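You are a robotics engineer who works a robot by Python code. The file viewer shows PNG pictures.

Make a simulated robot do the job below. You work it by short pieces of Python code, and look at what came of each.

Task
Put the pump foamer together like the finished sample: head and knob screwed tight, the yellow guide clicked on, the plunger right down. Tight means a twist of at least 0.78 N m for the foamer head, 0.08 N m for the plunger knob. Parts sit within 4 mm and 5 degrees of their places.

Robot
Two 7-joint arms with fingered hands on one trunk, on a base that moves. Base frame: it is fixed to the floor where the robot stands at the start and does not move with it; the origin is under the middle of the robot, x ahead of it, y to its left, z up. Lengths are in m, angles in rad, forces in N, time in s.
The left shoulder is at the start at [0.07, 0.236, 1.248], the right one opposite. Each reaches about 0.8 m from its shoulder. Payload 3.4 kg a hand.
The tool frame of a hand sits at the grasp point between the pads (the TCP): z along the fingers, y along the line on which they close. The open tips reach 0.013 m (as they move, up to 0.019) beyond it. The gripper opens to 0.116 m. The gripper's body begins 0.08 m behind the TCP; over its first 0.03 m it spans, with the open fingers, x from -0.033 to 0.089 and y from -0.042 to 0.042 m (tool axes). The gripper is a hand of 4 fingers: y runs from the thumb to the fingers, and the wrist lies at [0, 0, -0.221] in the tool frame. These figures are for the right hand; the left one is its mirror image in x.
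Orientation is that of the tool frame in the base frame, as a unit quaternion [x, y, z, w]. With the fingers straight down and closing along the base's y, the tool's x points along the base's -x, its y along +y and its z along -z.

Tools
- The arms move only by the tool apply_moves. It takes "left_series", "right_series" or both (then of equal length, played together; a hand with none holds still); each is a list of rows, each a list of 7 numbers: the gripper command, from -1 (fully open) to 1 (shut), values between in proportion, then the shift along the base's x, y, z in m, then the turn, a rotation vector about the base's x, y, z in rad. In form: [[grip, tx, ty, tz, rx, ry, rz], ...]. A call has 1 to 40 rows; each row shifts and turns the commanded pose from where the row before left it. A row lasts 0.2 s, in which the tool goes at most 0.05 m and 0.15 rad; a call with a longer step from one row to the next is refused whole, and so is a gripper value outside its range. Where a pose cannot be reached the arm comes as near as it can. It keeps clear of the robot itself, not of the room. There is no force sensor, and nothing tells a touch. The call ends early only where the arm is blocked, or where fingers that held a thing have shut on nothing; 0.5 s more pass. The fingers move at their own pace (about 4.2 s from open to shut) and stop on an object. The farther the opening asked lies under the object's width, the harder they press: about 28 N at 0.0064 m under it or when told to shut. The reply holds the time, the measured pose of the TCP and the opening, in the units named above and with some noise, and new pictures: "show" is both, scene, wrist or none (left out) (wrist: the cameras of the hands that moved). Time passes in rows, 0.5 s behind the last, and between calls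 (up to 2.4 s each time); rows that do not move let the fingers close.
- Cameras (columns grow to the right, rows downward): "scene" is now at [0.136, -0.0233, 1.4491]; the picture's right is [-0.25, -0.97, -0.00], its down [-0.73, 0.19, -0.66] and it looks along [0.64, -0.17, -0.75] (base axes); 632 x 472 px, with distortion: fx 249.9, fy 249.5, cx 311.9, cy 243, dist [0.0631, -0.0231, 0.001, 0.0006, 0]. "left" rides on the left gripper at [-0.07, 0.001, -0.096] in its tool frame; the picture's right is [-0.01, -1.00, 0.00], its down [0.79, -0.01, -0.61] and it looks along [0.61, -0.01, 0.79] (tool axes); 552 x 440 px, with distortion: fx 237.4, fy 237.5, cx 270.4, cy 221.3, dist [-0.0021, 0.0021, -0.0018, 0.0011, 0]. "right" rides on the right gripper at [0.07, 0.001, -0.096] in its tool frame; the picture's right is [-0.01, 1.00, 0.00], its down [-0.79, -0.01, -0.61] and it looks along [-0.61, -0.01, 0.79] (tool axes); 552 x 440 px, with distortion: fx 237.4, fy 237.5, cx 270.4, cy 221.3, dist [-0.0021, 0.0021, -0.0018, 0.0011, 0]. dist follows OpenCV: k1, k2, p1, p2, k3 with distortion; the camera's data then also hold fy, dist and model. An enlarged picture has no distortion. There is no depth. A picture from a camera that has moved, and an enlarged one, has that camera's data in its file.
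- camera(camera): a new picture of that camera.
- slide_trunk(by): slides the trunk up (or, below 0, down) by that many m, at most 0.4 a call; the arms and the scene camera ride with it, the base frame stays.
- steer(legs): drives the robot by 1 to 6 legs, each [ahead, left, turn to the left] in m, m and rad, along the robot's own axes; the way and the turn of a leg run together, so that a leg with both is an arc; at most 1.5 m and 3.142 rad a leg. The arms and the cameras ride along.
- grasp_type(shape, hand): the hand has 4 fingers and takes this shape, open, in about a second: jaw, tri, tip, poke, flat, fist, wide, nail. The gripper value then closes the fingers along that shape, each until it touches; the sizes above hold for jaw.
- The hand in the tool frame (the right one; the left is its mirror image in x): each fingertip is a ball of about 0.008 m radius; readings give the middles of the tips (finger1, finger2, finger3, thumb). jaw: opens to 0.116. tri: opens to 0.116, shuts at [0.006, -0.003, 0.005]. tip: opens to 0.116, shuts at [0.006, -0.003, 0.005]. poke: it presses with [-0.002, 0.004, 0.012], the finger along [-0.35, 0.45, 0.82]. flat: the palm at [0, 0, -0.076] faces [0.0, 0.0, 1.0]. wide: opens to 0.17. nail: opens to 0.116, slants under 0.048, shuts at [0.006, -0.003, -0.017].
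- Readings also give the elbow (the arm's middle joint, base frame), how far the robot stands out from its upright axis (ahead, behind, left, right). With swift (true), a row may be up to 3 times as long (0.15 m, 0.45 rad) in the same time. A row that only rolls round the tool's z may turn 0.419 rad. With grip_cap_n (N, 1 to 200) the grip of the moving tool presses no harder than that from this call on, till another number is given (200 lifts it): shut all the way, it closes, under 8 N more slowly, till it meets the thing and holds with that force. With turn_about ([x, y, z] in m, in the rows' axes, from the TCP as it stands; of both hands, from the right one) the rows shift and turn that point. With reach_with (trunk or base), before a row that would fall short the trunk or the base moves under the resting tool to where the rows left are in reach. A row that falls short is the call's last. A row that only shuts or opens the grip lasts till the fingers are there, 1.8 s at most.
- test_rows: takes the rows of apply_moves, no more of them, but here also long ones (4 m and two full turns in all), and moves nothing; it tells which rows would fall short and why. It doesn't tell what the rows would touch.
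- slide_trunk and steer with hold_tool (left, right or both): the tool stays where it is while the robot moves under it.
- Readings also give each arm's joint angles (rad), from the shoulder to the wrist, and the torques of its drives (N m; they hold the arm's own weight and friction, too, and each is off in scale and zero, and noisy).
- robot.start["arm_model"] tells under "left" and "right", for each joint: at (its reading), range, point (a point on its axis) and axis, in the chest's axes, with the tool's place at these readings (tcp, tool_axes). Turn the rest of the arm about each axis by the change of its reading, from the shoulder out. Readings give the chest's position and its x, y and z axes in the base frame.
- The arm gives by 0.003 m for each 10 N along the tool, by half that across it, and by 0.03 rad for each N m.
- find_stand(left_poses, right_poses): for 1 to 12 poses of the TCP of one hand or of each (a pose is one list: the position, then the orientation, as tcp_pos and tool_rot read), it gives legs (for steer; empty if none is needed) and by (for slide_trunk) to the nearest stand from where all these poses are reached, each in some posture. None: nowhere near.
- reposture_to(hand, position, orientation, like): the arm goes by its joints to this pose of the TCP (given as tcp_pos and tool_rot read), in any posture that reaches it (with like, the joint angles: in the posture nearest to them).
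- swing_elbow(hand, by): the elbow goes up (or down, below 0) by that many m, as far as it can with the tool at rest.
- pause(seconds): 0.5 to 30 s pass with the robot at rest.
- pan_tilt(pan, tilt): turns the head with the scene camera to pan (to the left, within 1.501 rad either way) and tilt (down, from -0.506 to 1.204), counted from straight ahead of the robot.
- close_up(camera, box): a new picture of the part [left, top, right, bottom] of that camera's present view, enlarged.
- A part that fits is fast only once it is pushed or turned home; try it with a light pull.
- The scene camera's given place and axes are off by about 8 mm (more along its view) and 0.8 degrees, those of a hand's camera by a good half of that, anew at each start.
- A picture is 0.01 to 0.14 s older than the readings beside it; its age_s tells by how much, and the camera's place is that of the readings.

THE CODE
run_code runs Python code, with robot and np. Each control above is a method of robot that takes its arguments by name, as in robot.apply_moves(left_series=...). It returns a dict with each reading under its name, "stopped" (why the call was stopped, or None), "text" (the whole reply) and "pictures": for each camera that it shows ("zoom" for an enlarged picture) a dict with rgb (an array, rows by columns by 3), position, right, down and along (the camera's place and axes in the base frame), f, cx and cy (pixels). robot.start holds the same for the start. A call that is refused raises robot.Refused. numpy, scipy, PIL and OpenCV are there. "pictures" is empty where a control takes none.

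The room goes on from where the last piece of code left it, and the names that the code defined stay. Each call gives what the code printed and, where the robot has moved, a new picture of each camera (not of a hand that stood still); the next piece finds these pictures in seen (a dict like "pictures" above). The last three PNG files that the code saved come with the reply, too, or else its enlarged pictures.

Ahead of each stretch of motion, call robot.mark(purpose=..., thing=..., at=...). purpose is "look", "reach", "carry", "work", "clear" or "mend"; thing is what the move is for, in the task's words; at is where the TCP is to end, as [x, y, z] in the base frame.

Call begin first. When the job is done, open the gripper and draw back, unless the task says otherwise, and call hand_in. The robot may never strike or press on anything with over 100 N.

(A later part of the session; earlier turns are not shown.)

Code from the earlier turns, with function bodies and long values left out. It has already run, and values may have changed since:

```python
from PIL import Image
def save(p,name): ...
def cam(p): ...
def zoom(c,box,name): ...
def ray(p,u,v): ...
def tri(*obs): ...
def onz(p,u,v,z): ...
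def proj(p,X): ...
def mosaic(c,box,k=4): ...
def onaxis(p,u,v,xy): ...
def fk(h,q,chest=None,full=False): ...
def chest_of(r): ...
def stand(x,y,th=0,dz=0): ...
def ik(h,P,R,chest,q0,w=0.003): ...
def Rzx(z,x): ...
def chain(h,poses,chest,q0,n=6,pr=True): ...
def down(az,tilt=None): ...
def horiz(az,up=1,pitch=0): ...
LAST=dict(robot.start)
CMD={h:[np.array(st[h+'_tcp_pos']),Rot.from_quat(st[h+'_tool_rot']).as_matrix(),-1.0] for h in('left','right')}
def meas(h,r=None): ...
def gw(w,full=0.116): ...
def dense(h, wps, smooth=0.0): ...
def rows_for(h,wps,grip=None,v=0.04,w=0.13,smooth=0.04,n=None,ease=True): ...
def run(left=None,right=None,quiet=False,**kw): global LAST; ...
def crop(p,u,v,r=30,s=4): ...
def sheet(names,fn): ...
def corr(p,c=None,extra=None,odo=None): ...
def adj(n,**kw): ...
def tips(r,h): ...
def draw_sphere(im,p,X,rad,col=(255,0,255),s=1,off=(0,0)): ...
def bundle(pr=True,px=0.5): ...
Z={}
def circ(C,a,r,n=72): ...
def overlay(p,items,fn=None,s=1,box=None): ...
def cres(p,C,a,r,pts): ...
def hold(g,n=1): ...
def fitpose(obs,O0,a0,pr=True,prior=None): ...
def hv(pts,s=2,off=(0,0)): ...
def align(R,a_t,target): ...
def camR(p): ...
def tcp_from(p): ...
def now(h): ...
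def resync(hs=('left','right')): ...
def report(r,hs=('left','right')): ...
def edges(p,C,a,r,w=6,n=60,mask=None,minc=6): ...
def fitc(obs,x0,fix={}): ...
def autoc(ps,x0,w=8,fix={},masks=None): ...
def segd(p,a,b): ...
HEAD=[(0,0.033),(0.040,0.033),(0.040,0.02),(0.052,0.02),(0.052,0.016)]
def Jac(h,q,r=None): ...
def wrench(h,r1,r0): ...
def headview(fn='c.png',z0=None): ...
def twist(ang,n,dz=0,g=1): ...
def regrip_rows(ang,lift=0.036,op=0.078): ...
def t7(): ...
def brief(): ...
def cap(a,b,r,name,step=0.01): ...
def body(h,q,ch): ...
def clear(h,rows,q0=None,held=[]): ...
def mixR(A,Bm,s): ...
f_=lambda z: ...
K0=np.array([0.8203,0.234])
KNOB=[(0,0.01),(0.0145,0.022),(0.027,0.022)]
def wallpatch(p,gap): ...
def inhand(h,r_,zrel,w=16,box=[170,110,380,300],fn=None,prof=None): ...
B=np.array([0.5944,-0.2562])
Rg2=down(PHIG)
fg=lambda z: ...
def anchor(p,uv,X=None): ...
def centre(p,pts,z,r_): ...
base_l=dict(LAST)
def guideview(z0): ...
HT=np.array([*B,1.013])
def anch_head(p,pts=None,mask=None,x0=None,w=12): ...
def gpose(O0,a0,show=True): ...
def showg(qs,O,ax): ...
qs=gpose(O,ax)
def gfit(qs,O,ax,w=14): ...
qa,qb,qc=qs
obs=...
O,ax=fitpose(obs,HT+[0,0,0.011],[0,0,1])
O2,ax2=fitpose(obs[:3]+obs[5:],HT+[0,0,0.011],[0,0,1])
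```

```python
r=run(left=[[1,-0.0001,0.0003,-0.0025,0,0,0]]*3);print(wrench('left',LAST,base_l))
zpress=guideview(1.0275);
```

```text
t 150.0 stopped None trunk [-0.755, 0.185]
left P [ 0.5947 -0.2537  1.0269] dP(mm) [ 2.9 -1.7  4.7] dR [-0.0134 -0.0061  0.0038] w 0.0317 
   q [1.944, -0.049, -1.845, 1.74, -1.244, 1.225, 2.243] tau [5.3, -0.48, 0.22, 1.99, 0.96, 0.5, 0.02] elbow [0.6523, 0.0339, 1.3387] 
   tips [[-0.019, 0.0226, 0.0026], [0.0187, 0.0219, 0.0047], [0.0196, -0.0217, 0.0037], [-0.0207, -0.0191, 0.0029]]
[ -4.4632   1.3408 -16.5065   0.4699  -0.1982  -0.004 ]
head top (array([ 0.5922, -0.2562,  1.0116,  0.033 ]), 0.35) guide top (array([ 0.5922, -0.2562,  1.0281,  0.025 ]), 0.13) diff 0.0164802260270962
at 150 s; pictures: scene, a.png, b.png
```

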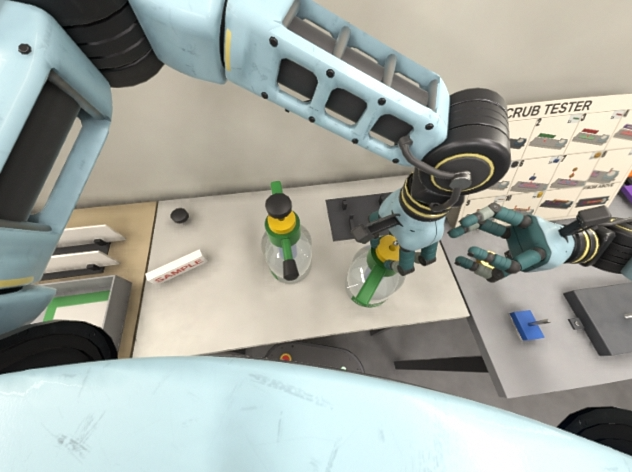

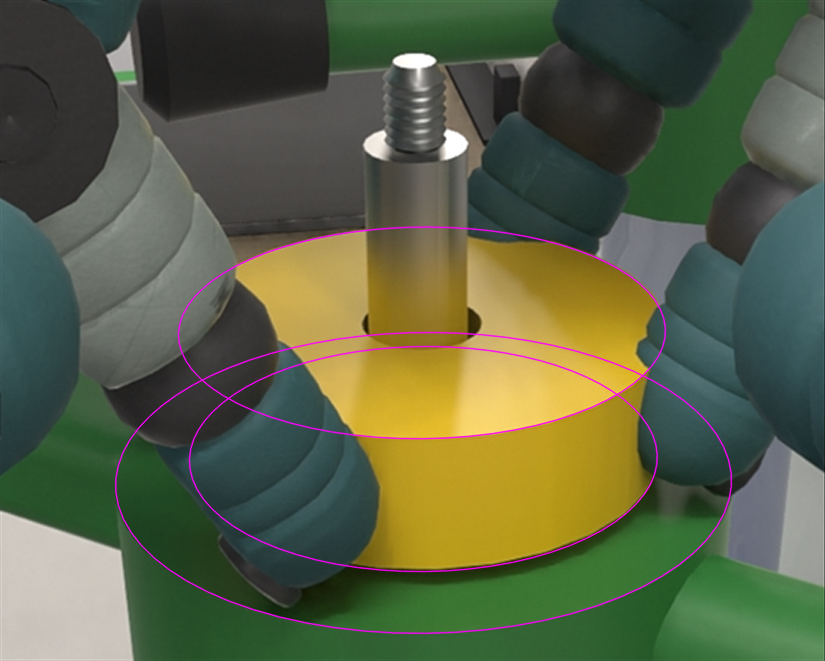

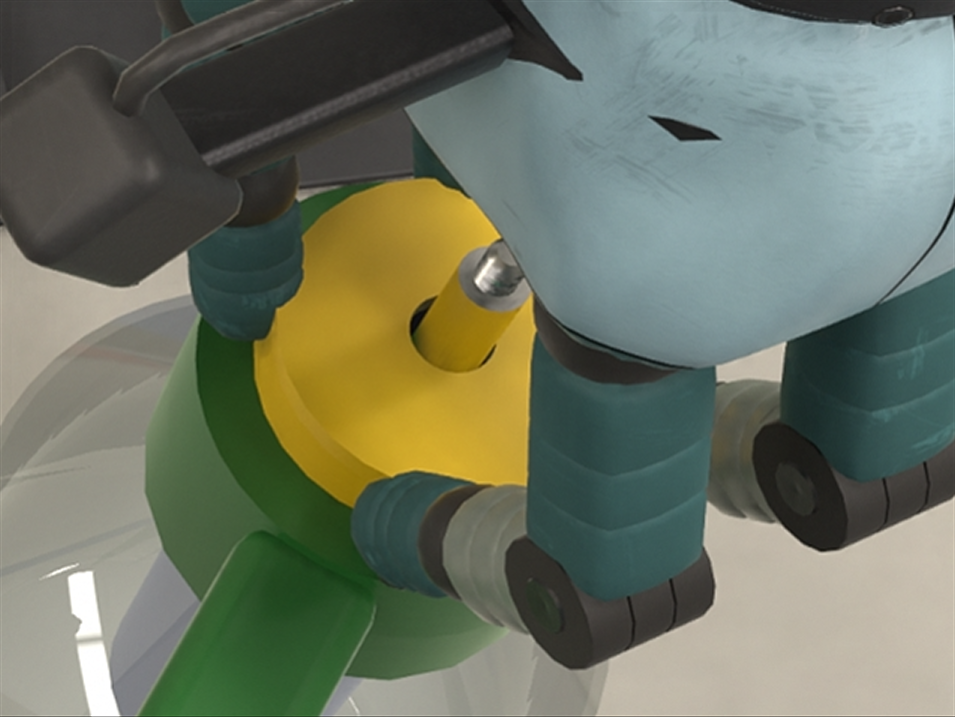

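```python
r=run(left=[[1,0.0001,-0.0003,0.003,0,0,0]]*3+[[1,0,0,0.003,0,0,0]]);print(wrench('left',LAST,base_l))
zc=mosaic('right',[222,130,314,203],6)
Image.fromarray(np.hstack([zpress['rgb'][:440,:548],zc['rgb'][:440,:548]])).save('a.png')
```

```text
t 151.2 stopped None trunk [-0.755, 0.185]
left P [ 0.5944 -0.253   1.0316] dP(mm) [ 2.3 -0.2 -2.6] dR [-0.0062 -0.0024  0.0034] w 0.0316 
   q [1.951, -0.049, -1.836, 1.735, -1.23, 1.243, 2.238] tau [12.26, 2.57, 6.6, -2.14, 0.18, 0.11, -0.04] elbow [0.6535, 0.0352, 1.3421] 
   tips [[-0.019, 0.0226, 0.0026], [0.0192, 0.0226, 0.0041], [0.0196, -0.0217, 0.0037], [-0.0207, -0.0191, 0.0029]]
[-0.5136 -3.7354  4.898   1.0376  0.0335 -0.0634]
at 151 s; pictures: scene, left, a.png
```

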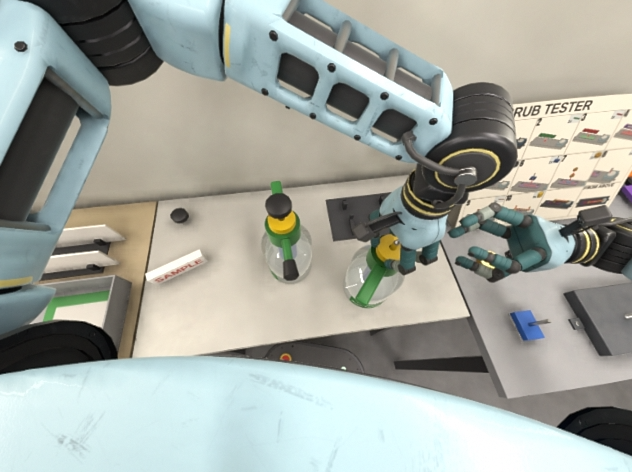

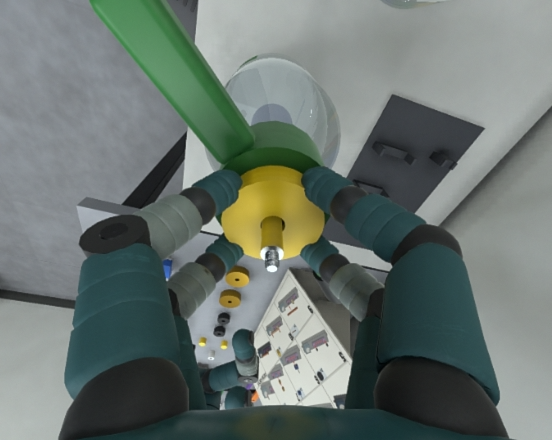

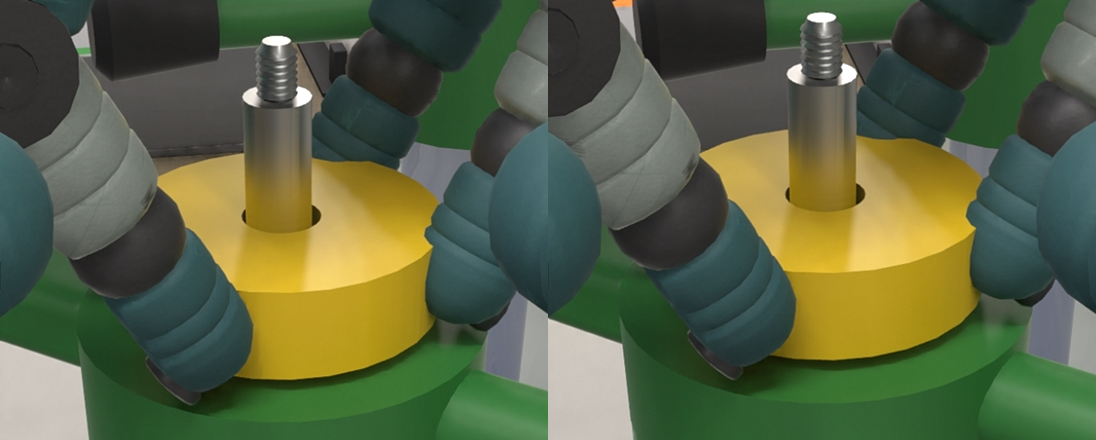

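```python
robot.mark(purpose='clear',thing='yellow guide',at=[float(B[0]),float(B[1]),1.03])
r=run(left=[[1,0,0,-0.0022,0,0,0]]*2+hold(gw(0.056)),quiet=True)
resync(['left']);P=CMD['left'][0]
rwl=rows_for('left',[(P+[0,0,0.07],Rg2),((0.62,-0.2,1.135),down(-65)),((0.73,0.03,1.135),down(-45)),((*K0,0.98),down(-25)),((*K0,0.862),down(-25))],grip=gw(0.056),v=0.042,smooth=0.04)
clear('left',rwl,held=[((0,0.04,0),0.025),((0,-0.04,0),0.025)]);t=robot.test_rows(left_series=rwl+[[0,0,0,-0.037,0,0,0]])['text'];print(len(rwl),t)
if t.startswith('every row'):
    robot.mark(purpose='reach',thing='plunger knob',at=[float(K0[0]),float(K0[1]),0.825])
    r=run(left=rwl)
    zb=mosaic('left',[170,100,380,280],3);za=mosaic('scene',[150,185,215,240],8)
    overlay(zb,[((*K0,0.7995),(0,0,1),KNOB)],'a.png',1.5);overlay(za,[((*K0,0.7995),(0,0,1),KNOB)],'b.png')
    Z['g_r']=mosaic('right',[222,65,342,215],6);Z['g_s']=mosaic('scene',[335,215,440,315],6);save(Z['g_r'],'c.png')
```

```text
left ikerr 0.0000 q [ 1.63  1.2  -2.16  1.55 -1.53  1.03  1.67] elbow [0.582 0.343 1.238] [((-0.005, 0), ('held', 'head')), ((0.012, 17), ('knuckle', 'back edge')), ((0.019, 20), ('wrist', 'back edge')), ((0.023, 17), ('finger', 'back edge')), ((0.024, 8), ('held', 's-knob')), ((0.027, 17), ('box', 'back edge')), ((0.028, 17), ('palm', 'back edge'))]
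21 every row is in reach
left fingertips at the last pose, as now bent (base frame): [[0.788, 0.208, 0.821], [0.823, 0.193, 0.821], [0.854, 0.259, 0.821], [0.82, 0.275, 0.821]]
t 158.4 stopped None trunk [-0.755, 0.185]
left P [0.8209 0.2367 0.8595] dP(mm) [ 0.6  2.7 -2.5] dR [-0.0013  0.004  -0.0015] w 0.0564 
   q [1.623, 1.21, -2.159, 1.555, -1.539, 1.033, 1.67] tau [10.32, -1.47, 5.02, 0.06, 0.04, 0.12, 0.04] elbow [0.5803, 0.3402, 1.2387] 
   tips [[-0.0192, 0.035, 0.0052], [0.0186, 0.0362, 0.004], [0.0188, -0.036, 0.0036], [-0.0193, -0.036, 0.0038]]
at 158 s; pictures: scene, right, left, a.png, b.png, c.png
```

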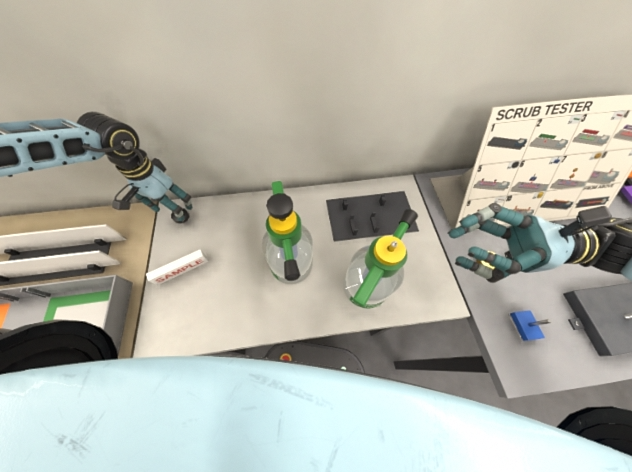

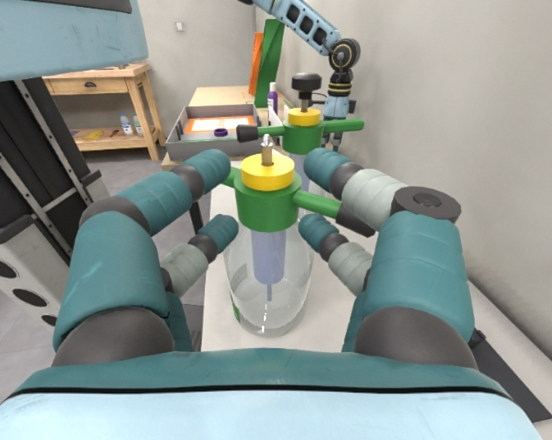

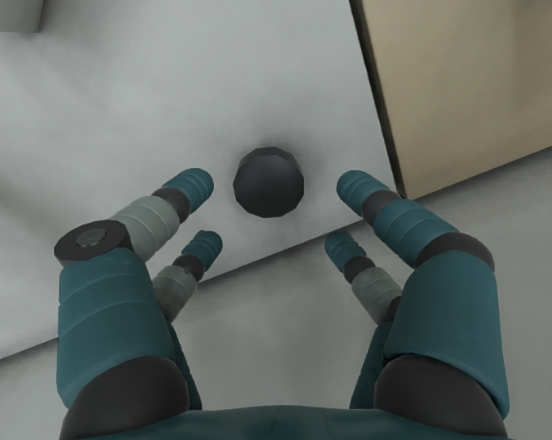

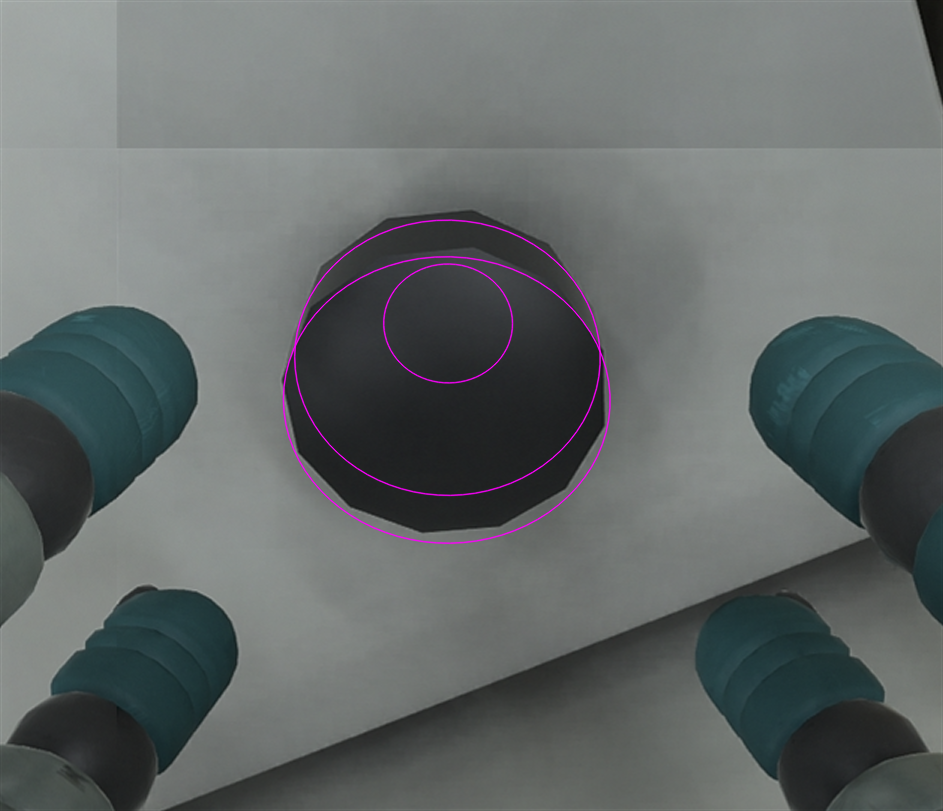

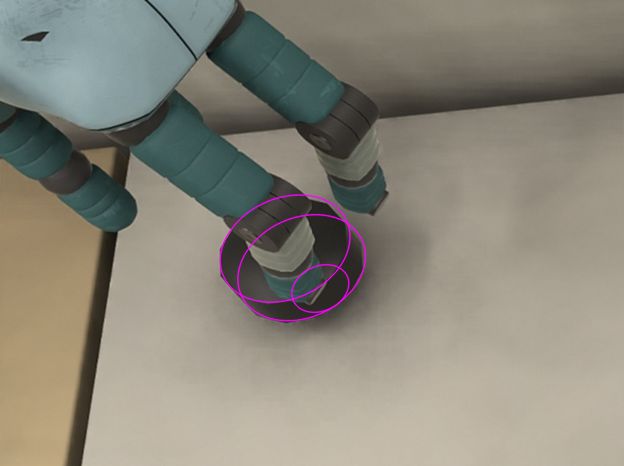

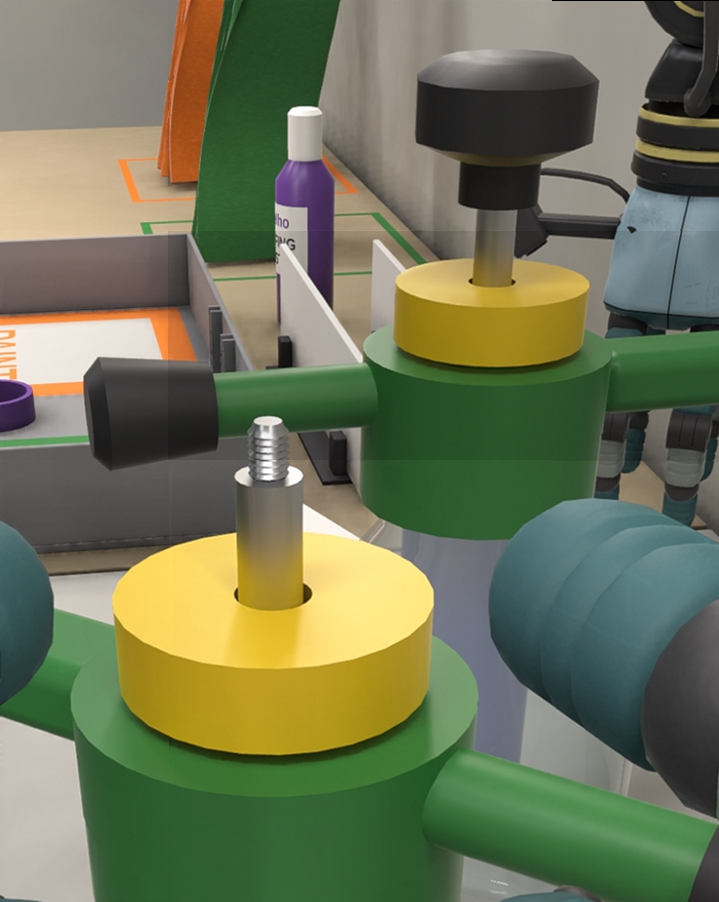

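```python
kf=fitc([(zb,hv([(282,380),(297,452),(350,507),(423,532),(500,526),(566,488),(605,425),(603,350),(473,248)],1.5))],[*K0,0.8265,0.022],fix={3:0.022});print(kf,now('left')[0])
g0=onz(corr(Z['g_s']),*proj(corr({**seen['scene'],'cam':'scene'}),[*B,1.03])[0],1.03)
m=Z['g_s']['rgb'].astype(int);ym=(m[...,0]>200)&(m[...,1]>160)&(m[...,2]<110);vv,uu=np.nonzero(ym);g0=onz(corr(Z['g_s']),uu.mean(),vv.mean(),1.028);print(g0)
gt=autoc([Z['g_s']],[*g0[:2],1.0295,0.025],6,fix={2:1.0295,3:0.025});ht_=autoc([Z['g_s']],[*gt[0][:2],1.013,0.033],5,fix={2:1.013,3:0.033});print(gt,ht_)
B=(gt[0][:2]+ht_[0][:2])/2;HT=np.array([*B,1.013])
overlay(Z['g_s'],[((*B,0.973),(0,0,1),HEAD[1:2]+[(0.0565,0.025),(0.0745,0.0047),(0.0832,0.002)])],'c.png',1.5)
resync(['left'])
r=run(left=rows_for('left',[((*kf[0][:2],kf[0][2]+0.015),down(-25)),((*kf[0][:2],kf[0][2]-0.002),down(-25))],v=0.011,smooth=0.005))
zb=mosaic('left',[170,110,380,300],3);P,R=now('left');overlay(zb,[(P+R@[0,0,-0.002],(0,0,1),[(0,0.022)])],'a.png',1.5);
```

```text
(array([0.8191, 0.2344, 0.8261, 0.022 ]), 0.22) [0.8209 0.2367 0.8595]
[ 0.5924 -0.2505  1.028 ]
(array([ 0.5931, -0.2505,  1.0295,  0.025 ]), 0.21) (array([ 0.593 , -0.2505,  1.013 ,  0.033 ]), 0.21)
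t 159.9 stopped None trunk [-0.755, 0.185]
left P [0.8196 0.2342 0.8264] dP(mm) [ 0.5 -0.2  2.4] dR [-0.001  -0.0048 -0.0014] w 0.0564 
   q [1.531, 1.152, -2.164, 1.496, -1.539, 0.935, 1.677] tau [9.76, -0.5, 4.45, -0.57, 0.01, -0.06, 0.07] elbow [0.59, 0.3349, 1.2288] 
   tips [[-0.0192, 0.035, 0.0052], [0.0186, 0.0362, 0.004], [0.0188, -0.036, 0.0036], [-0.0193, -0.036, 0.0038]]
at 160 s; pictures: scene, left, c.png, a.png
```

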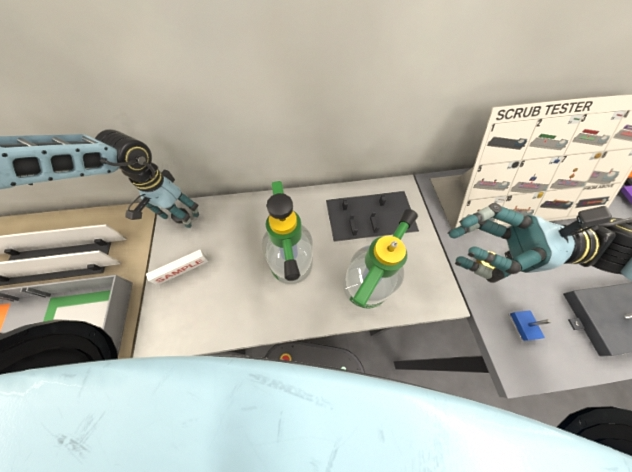

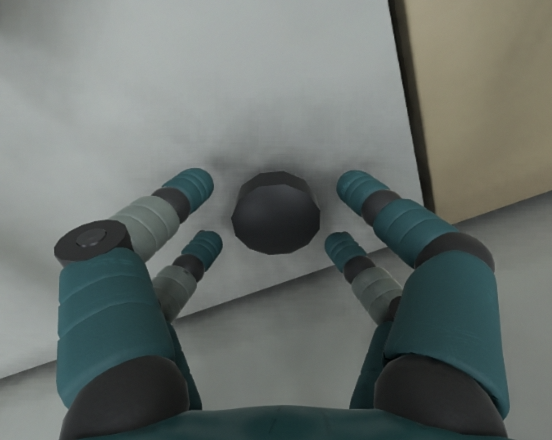

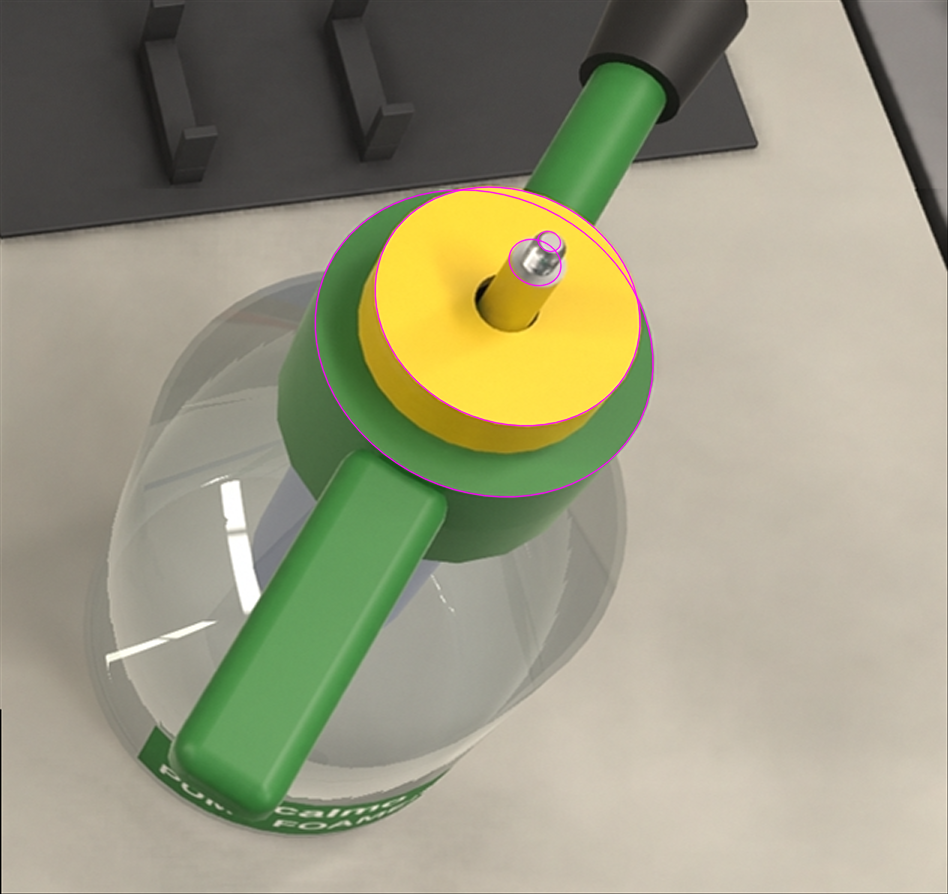

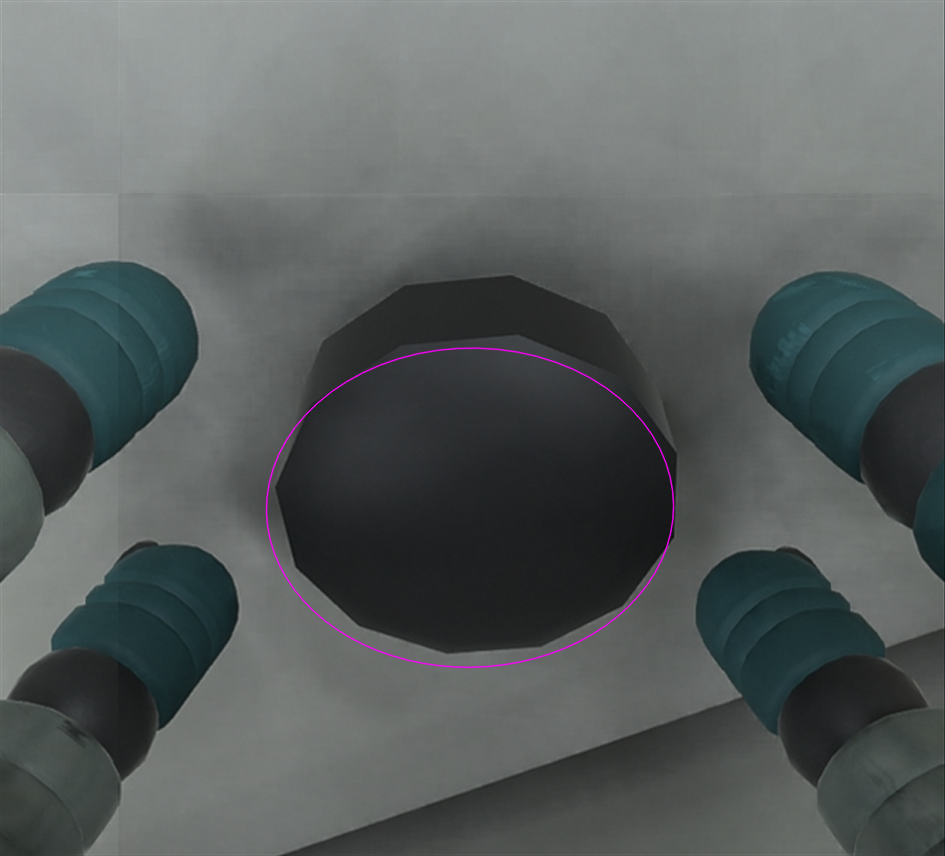

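```python
r=run(left=[[gw(0.045),-0.0004,0.0002,-0.0012,0,0,0]]+hold(1,2),quiet=True)
robot.mark(purpose='carry',thing='plunger knob',at=[float(B[0]),float(B[1]),1.08])
r=run(left=rows_for('left',[(CMD['left'][0]+[0,0,0.04],None)],v=0.018))
zb=mosaic('left',[170,110,380,300],3);P,R=now('left');overlay(zb,[(P+R@[0,0,-0.002],(0,0,1),[(0,0.022),(-0.0125,0.022)])],'a.png',1.5);
```

```text
t 163.4 stopped None trunk [-0.755, 0.185]
left P [0.818  0.2332 0.864 ] dP(mm) [-0.7 -1.4  1.2] dR [ 0.0003 -0.0067 -0.0021] w 0.0277 
   q [1.616, 1.225, -2.135, 1.583, -1.566, 1.044, 1.691] tau [10.52, -0.2, 5.34, 0.04, 0.21, 0.07, 0.0] elbow [0.5774, 0.3473, 1.2382] 
   tips [[-0.0188, 0.0189, 0.0035], [0.018, 0.0182, 0.0034], [0.0194, -0.0195, 0.0038], [-0.0189, -0.0199, 0.0027]]
at 163 s; pictures: scene, left, a.png
```

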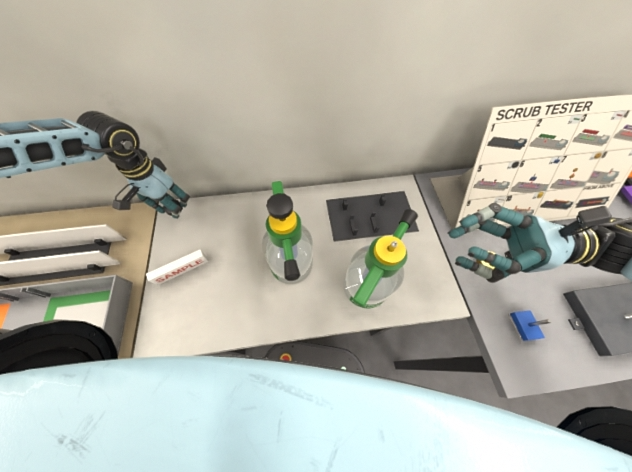

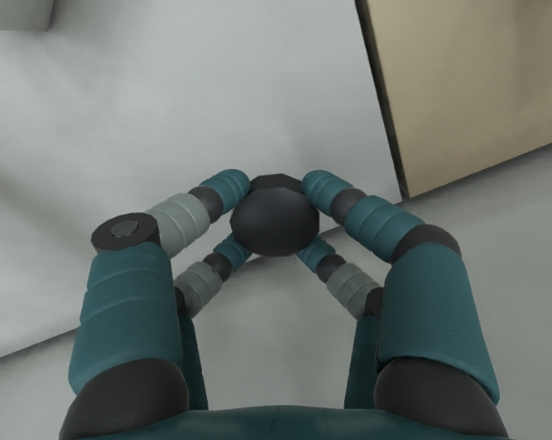

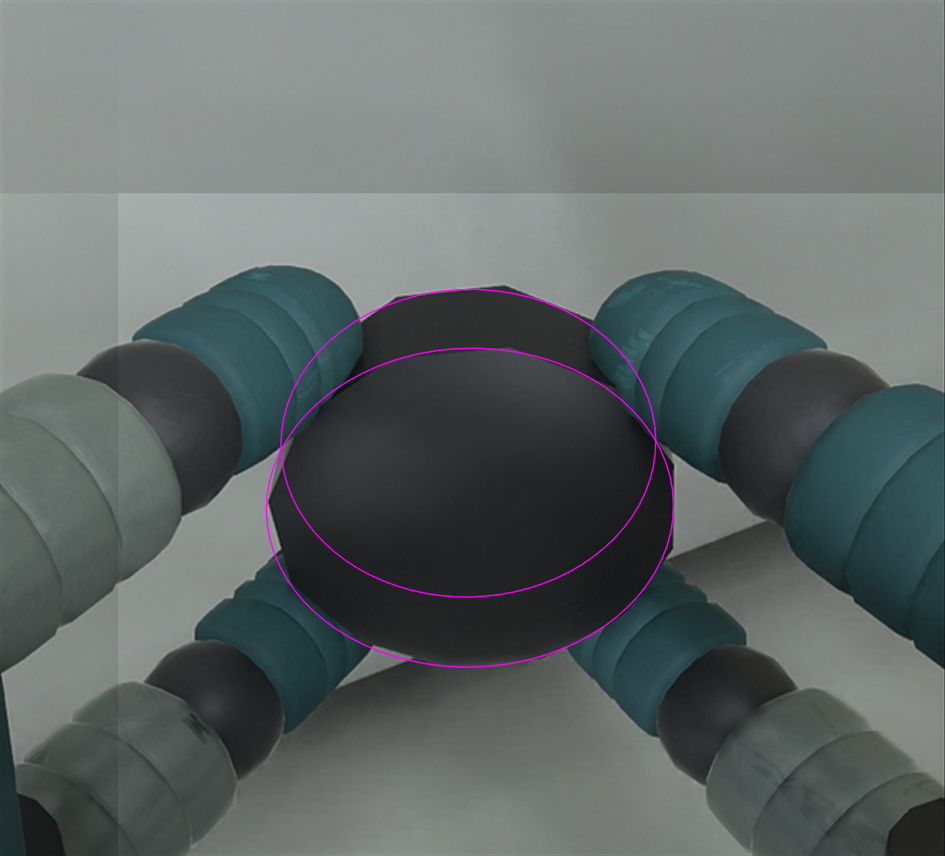

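```python
resync(['left'])
Bc=B+[0.002,0.002]   # the arm has landed about 2 mm short here each time
rwl=rows_for('left',[((0.81,0.21,1.02),down(-28)),((0.72,0.03,1.15),down(-45)),((0.615,-0.205,1.15),down(-66)),((*Bc,1.125),Rg2),((*Bc,1.089),Rg2)],v=0.04,smooth=0.035)
clear('left',rwl,held=[((0,0,0.005),0.025)]);t=robot.test_rows(left_series=rwl)['text'];print(len(rwl),t)
KN=[(0,0.0098),(0.0145,0.022),(0.027,0.022)]
def knobview():
    P,R=now('left')
    zc=mosaic('right',[222,80,314,195],6);za=mosaic('scene',[355,200,440,280],8);zb=mosaic('left',[200,80,345,275],4)
    it=[((*B,0.973),(0,0,1),[(0.0565,0.025)]),(P+R@[0,0,0.025],-R[:,2],KN)]
    overlay(zc,it,'a.png',1.5);overlay(za,it,'b.png',1.5);overlay(zb,it,'c.png');return za,zb,zc
if t.startswith('every row'):
    r=run(left=rwl);za,zb,zc=knobview()
```

```text
left ikerr 0.0000 q [ 1.98 -0.   -1.7   1.7  -1.17  1.39  2.2 ] elbow [0.652 0.048 1.353] [((0.015, 0), ('knuckle', 'back edge')), ((0.023, 0), ('wrist', 'back edge')), ((0.024, 20), ('held', 'head')), ((0.027, 0), ('finger', 'back edge')), ((0.031, 0), ('box', 'back edge')), ((0.032, 0), ('palm', 'back edge')), ((0.032, 13), ('held', 's-knob'))]
21 every row is in reach
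left fingertips at the last pose, as now bent (base frame): [[0.571, -0.239, 1.086], [0.585, -0.274, 1.086], [0.62, -0.261, 1.086], [0.608, -0.225, 1.087]]
t 169.0 stopped None trunk [-0.755, 0.185]
left P [ 0.5953 -0.2458  1.0897] dP(mm) [0.3 2.7 0.7] dR [ 0.0057  0.0003 -0.0003] w 0.0277 
   q [1.988, 0.005, -1.702, 1.723, -1.171, 1.398, 2.208] tau [11.01, 2.4, 5.42, -1.67, 0.09, 0.07, 0.01] elbow [0.6568, 0.0481, 1.3546] 
   tips [[-0.0188, 0.0189, 0.0035], [0.018, 0.0182, 0.0034], [0.0194, -0.0195, 0.0038], [-0.0189, -0.0199, 0.0027]]
at 169 s; pictures: scene, right, left, a.png, b.png, c.png
```

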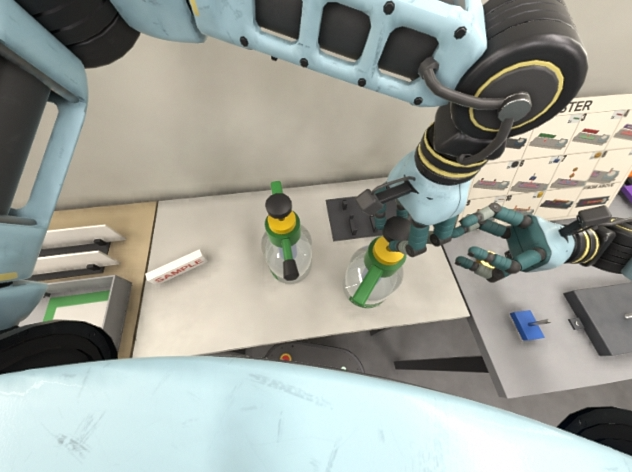

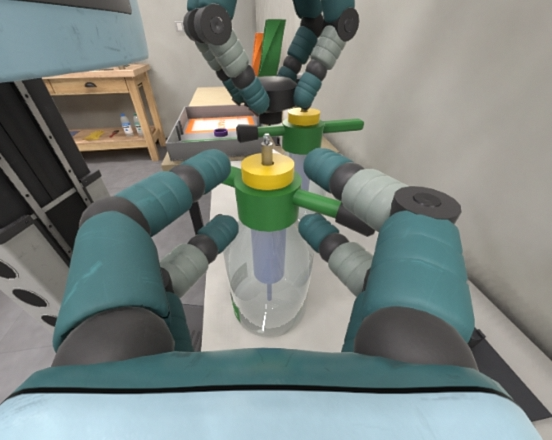

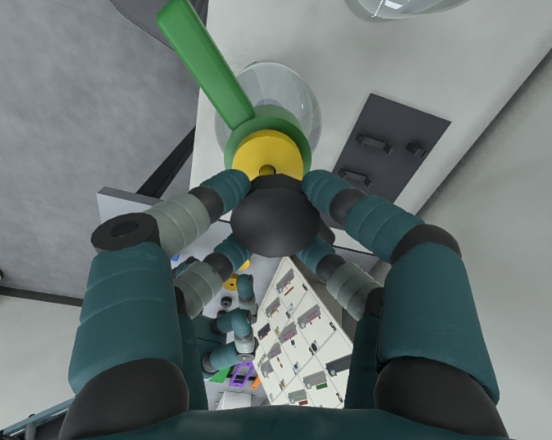

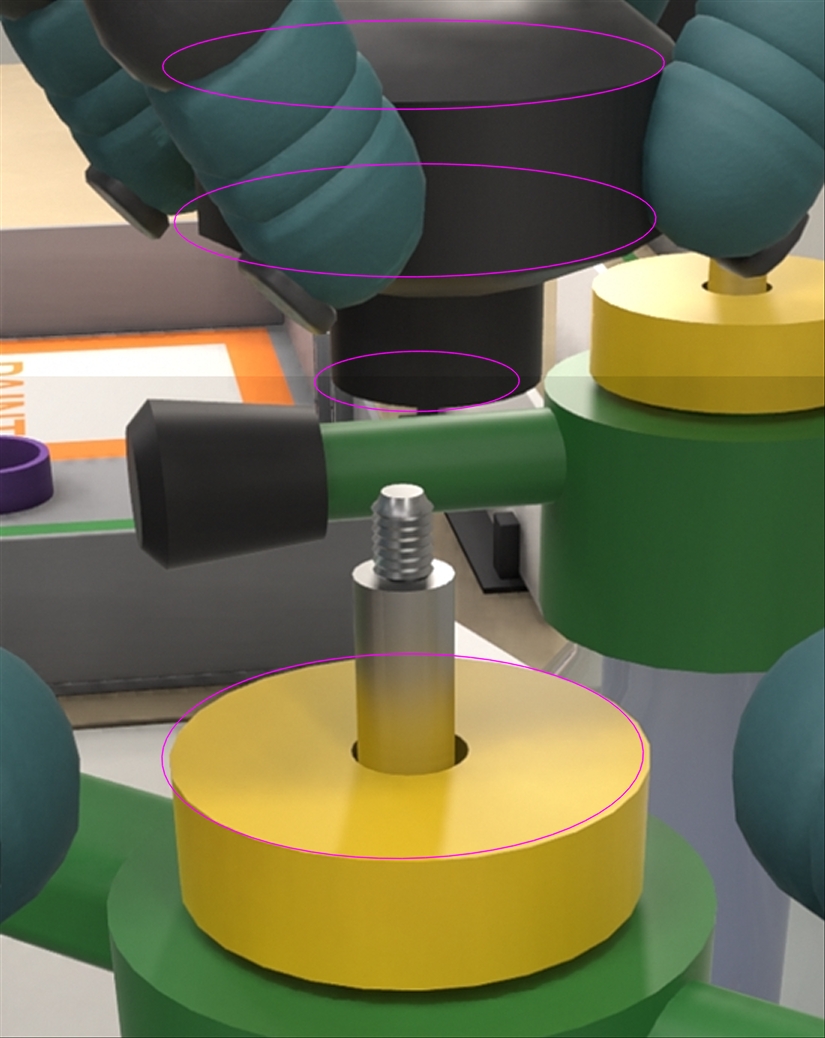

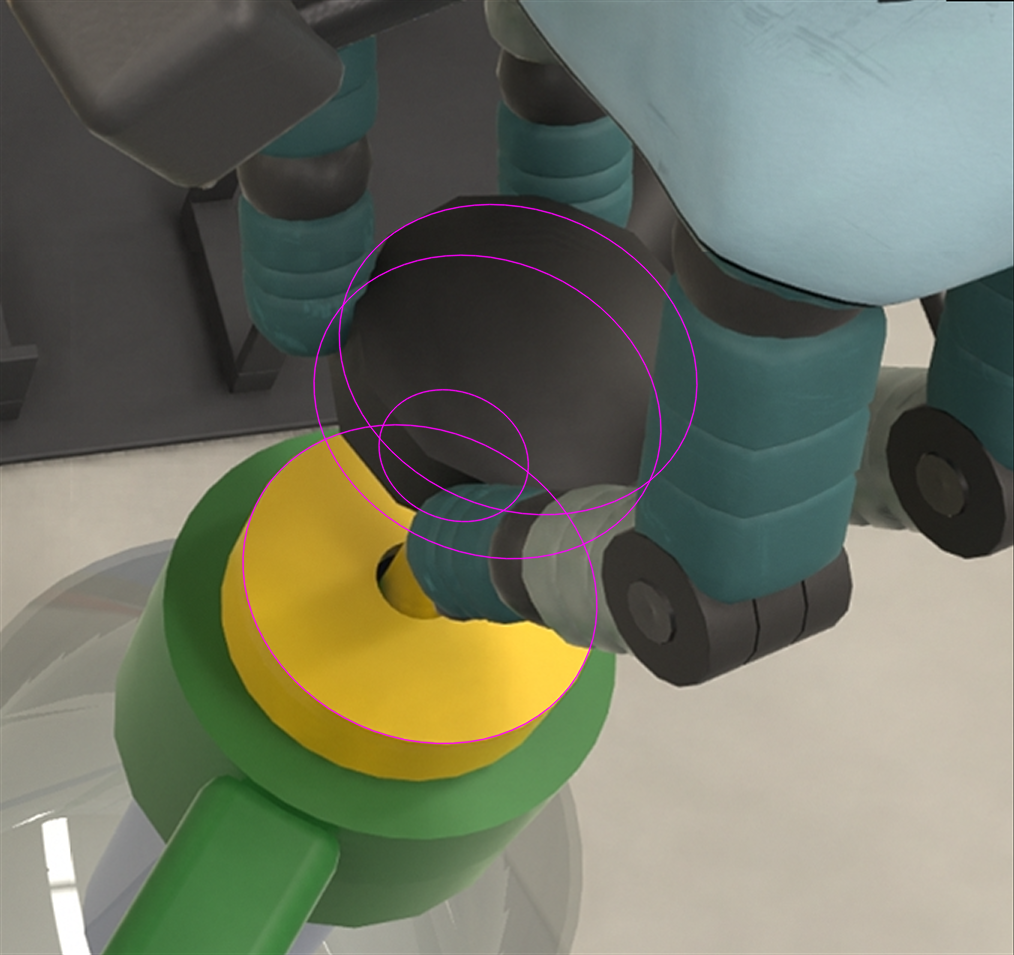

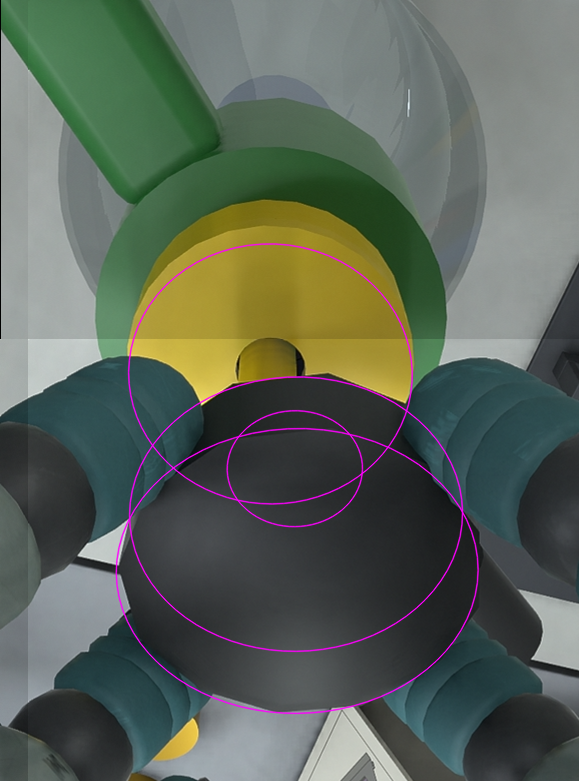

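```python
GT=np.array([*B,1.0295])
def anch_g(p,pts):
    f=fitc([(p,pts)],[*GT,0.025],fix={2:1.0295,3:0.025});print(p['cam'],f);return anchor(p,tuple(proj(corr(p),f[0][:3])[0]),GT)
qc=anch_g(zc,hv([(169,760),(650,755),(410,860),(250,835),(570,832)],1.5))
qa=anch_g(za,hv([(243,565),(300,680),(440,743),(560,690),(290,465)],1.5))
qb=anch_g(zb,[(127,360),(413,350),(270,225),(170,265),(370,262)])
ob=[(qc,(0,0.01),hv([(331,375),(543,375),(437,407)],1.5)),(qc,(0.027,0.0216),hv([(440,101)],1.5)),(qc,(0.0135,0.0216),hv([(440,277)],1.5)),
(qa,(0.027,0.022),hv([(460,196),(535,196),(628,229),(385,241)],1.5)),(qa,(0.0135,0.022),hv([(331,370),(340,430),(398,504)],1.5)),
(qb,(0.027,0.022),[(118,570),(212,695),(280,712),(483,535)]),(qb,(0.0135,0.022),[(232,383),(328,373)])]
for o_ in(ob,ob[:5],ob[:3]+ob[5:]):
    Ok,ak=fitpose(o_,[*B,1.065],[0,0,1],prior=0.004);print(((Ok-GT)*1000).round(2),ak)
Ok,ak=fitpose(ob,[*B,1.065],[0,0,1],prior=0.004,pr=False)
tipX=tri((corr(Z['g_s']),550/1.5,243/1.5),(corr(qc),402/1.5,491/1.5));print('tip',(tipX[0]-GT)*1000,tipX[1])
```

```text
right (array([ 0.5938, -0.2509,  1.0295,  0.025 ]), 0.25)
scene (array([ 0.5932, -0.2507,  1.0295,  0.025 ]), 0.77)
left (array([ 0.5922, -0.2478,  1.0295,  0.025 ]), 0.46)
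rms 1.72 max 5.9 sd(mm,mrad) [0.1 0.1 0.1 3.2 3.7]
[ 3.28  2.84 36.27] [ 0.0013 -0.0001  1.    ]
rms 1.21 max 2.5 sd(mm,mrad) [0.1 0.1 0.1 3.5 3.8]
[ 3.26  2.85 36.24] [ 0.    -0.001  1.   ]
rms 1.87 max 5.4 sd(mm,mrad) [0.1 0.1 0.1 3.5 3.7]
[ 3.34  2.87 36.31] [ 0.0012 -0.0005  1.    ]
tip [-0.3779 -0.1908 26.5464] [0.0, 0.0]
at 169 s; pictures: none, as the robot has not moved
```

```python
TIP=tipX[0];dl=TIP+[0,0,0.002]-Ok;print(dl)
r=run(left=rows_for('left',[(CMD['left'][0]+dl,None)],v=0.005));base_l=dict(LAST)
def knobview(Oexp):
    zc=mosaic('right',[222,100,314,173],6);za=mosaic('scene',[358,210,437,269],8)
    def ah(p,mask):
        x=np.array([*GT,0.025])
        for ww in(16,6): x,e=autoc([p],x,ww,fix={2:1.0295,3:0.025},masks=[mask])
        print(p['cam'],x,e);return anchor(p,tuple(proj(corr(p),x[:3])[0]),GT)
    uc=proj(corr(zc),GT)[0];qc=ah(zc,lambda u,v:v>uc[1]-30)
    ua=proj(corr(za),GT)[0];x,e=autoc([za],[*GT,0.025],6,fix={2:1.0295,3:0.025},masks=[lambda u,v:v>ua[1]+20 or u<ua[0]-80]);print(x,e);qa=anchor(za,tuple(proj(corr(za),x[:3])[0]),GT)
    it=[(GT,(0,0,1),[(0,0.025)]),(Oexp,(0,0,1),[(0,0.01),(0.0135,0.022),(0.027,0.022)])]
    overlay(qc,it,'a.png',2);overlay(qa,it,'b.png',2);return qa,qc
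qa,qc=knobview(TIP+[0,0,0.002])
```

```text
[-0.0037 -0.003  -0.0077]
t 170.7 stopped None trunk [-0.755, 0.185]
left P [ 0.5928 -0.2517  1.0834] dP(mm) [ 1.4 -0.2  2.2] dR [ 0.0069  0.0002 -0.0012] w 0.0277 
   q [1.979, -0.014, -1.712, 1.719, -1.182, 1.384, 2.22] tau [10.8, 2.43, 5.42, -1.48, 0.12, 0.05, 0.0] elbow [0.6519, 0.0428, 1.3527] 
   tips [[-0.0188, 0.0189, 0.0035], [0.018, 0.0182, 0.0034], [0.0194, -0.0195, 0.0038], [-0.0189, -0.0199, 0.0027]]
right [ 0.5938 -0.2511  1.0295  0.025 ] 0.4
[ 0.5931 -0.2505  1.0295  0.025 ] 0.17
at 171 s; pictures: scene, left, a.png, b.png
```

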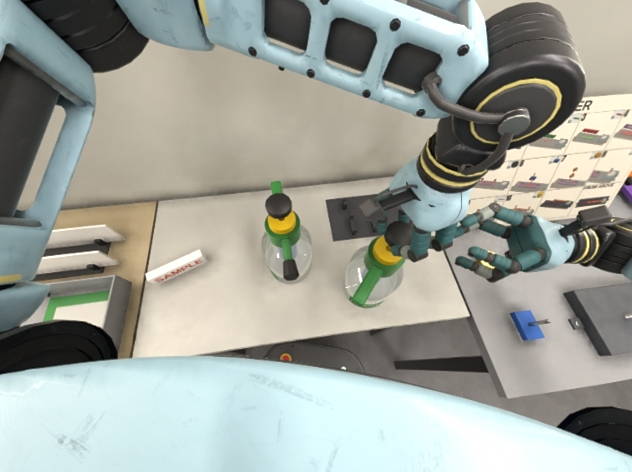

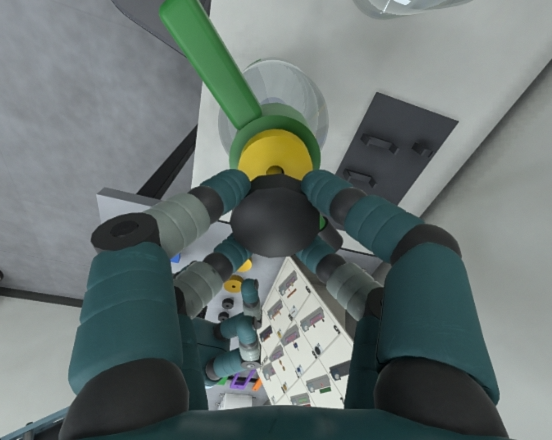

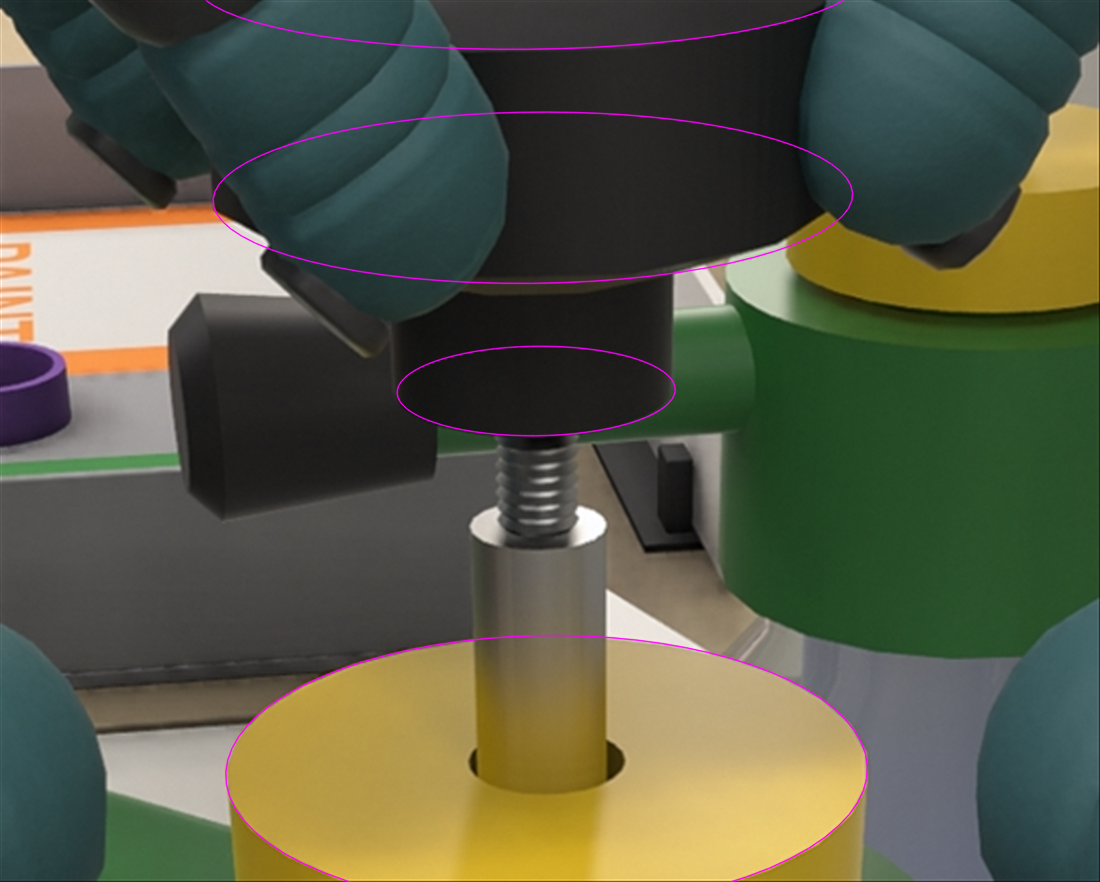

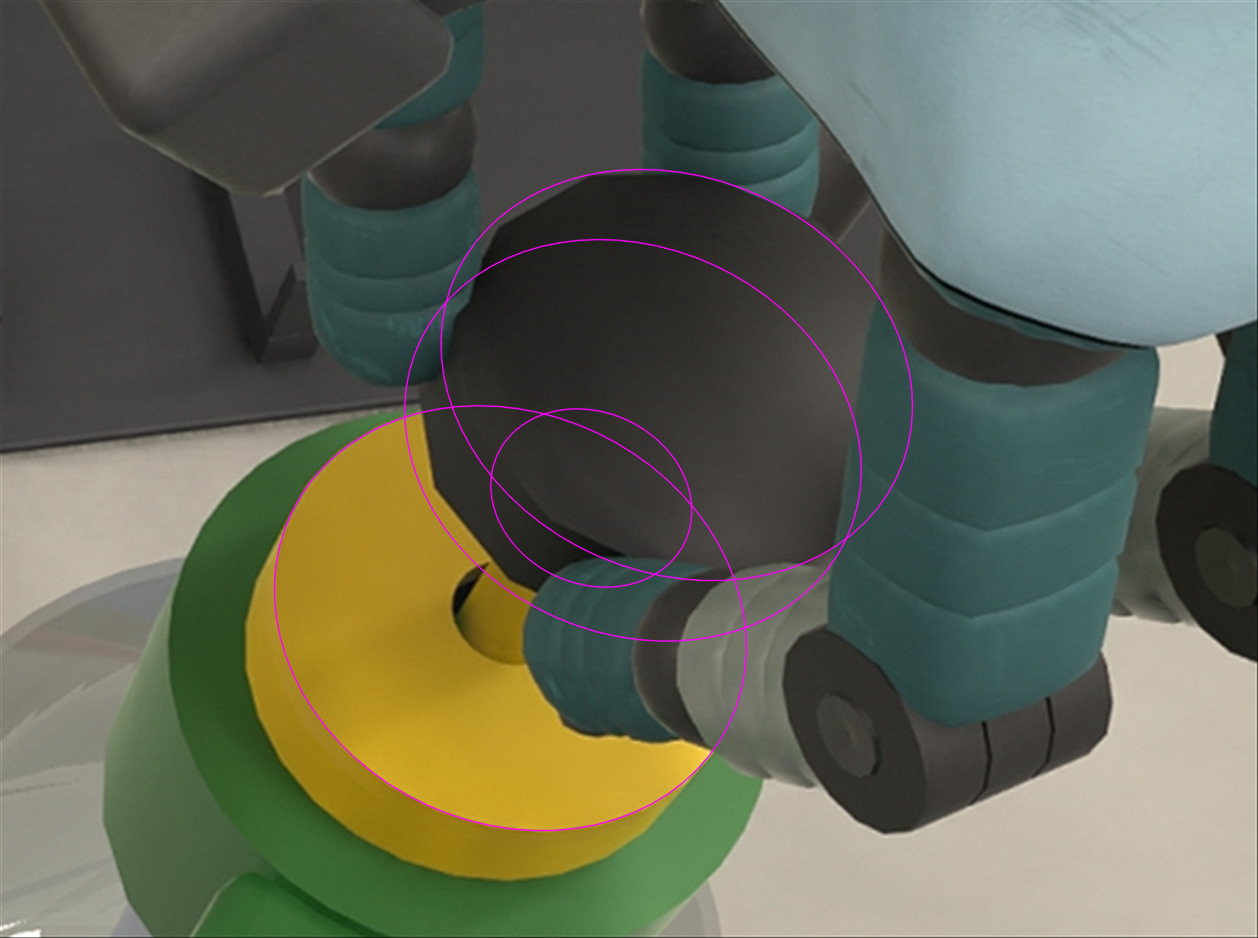

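```python
r=run(left=[[1,0.0002,0.0009,-0.001,0,0,0],[1,0,0,-0.002,0,0,0],[1,0,0,-0.002,0,0,0],[1,0,0,-0.002,0,0,0]]);print(wrench('left',LAST,base_l))
qa,qc=knobview(TIP+[0,0,-0.005])
```

```text
t 172.1 stopped None trunk [-0.755, 0.185]
left P [ 0.5929 -0.2493  1.0769] dP(mm) [1.3 1.3 2.6] dR [ 0.0032 -0.0009 -0.0008] w 0.0276 
   q [1.97, -0.012, -1.723, 1.728, -1.194, 1.37, 2.225] tau [10.13, 1.97, 4.54, -1.35, 0.16, 0.11, 0.0] elbow [0.652, 0.0437, 1.3501] 
   tips [[-0.0188, 0.0189, 0.0035], [0.018, 0.0182, 0.0034], [0.0194, -0.0195, 0.0038], [-0.0189, -0.0199, 0.0027]]
[ 0.3815 -1.2294 -2.6038  0.3451  0.1021  0.0016]
right [ 0.5937 -0.2512  1.0295  0.025 ] 0.51
[ 0.593  -0.2505  1.0295  0.025 ] 0.19
at 172 s; pictures: scene, left, a.png, b.png
```

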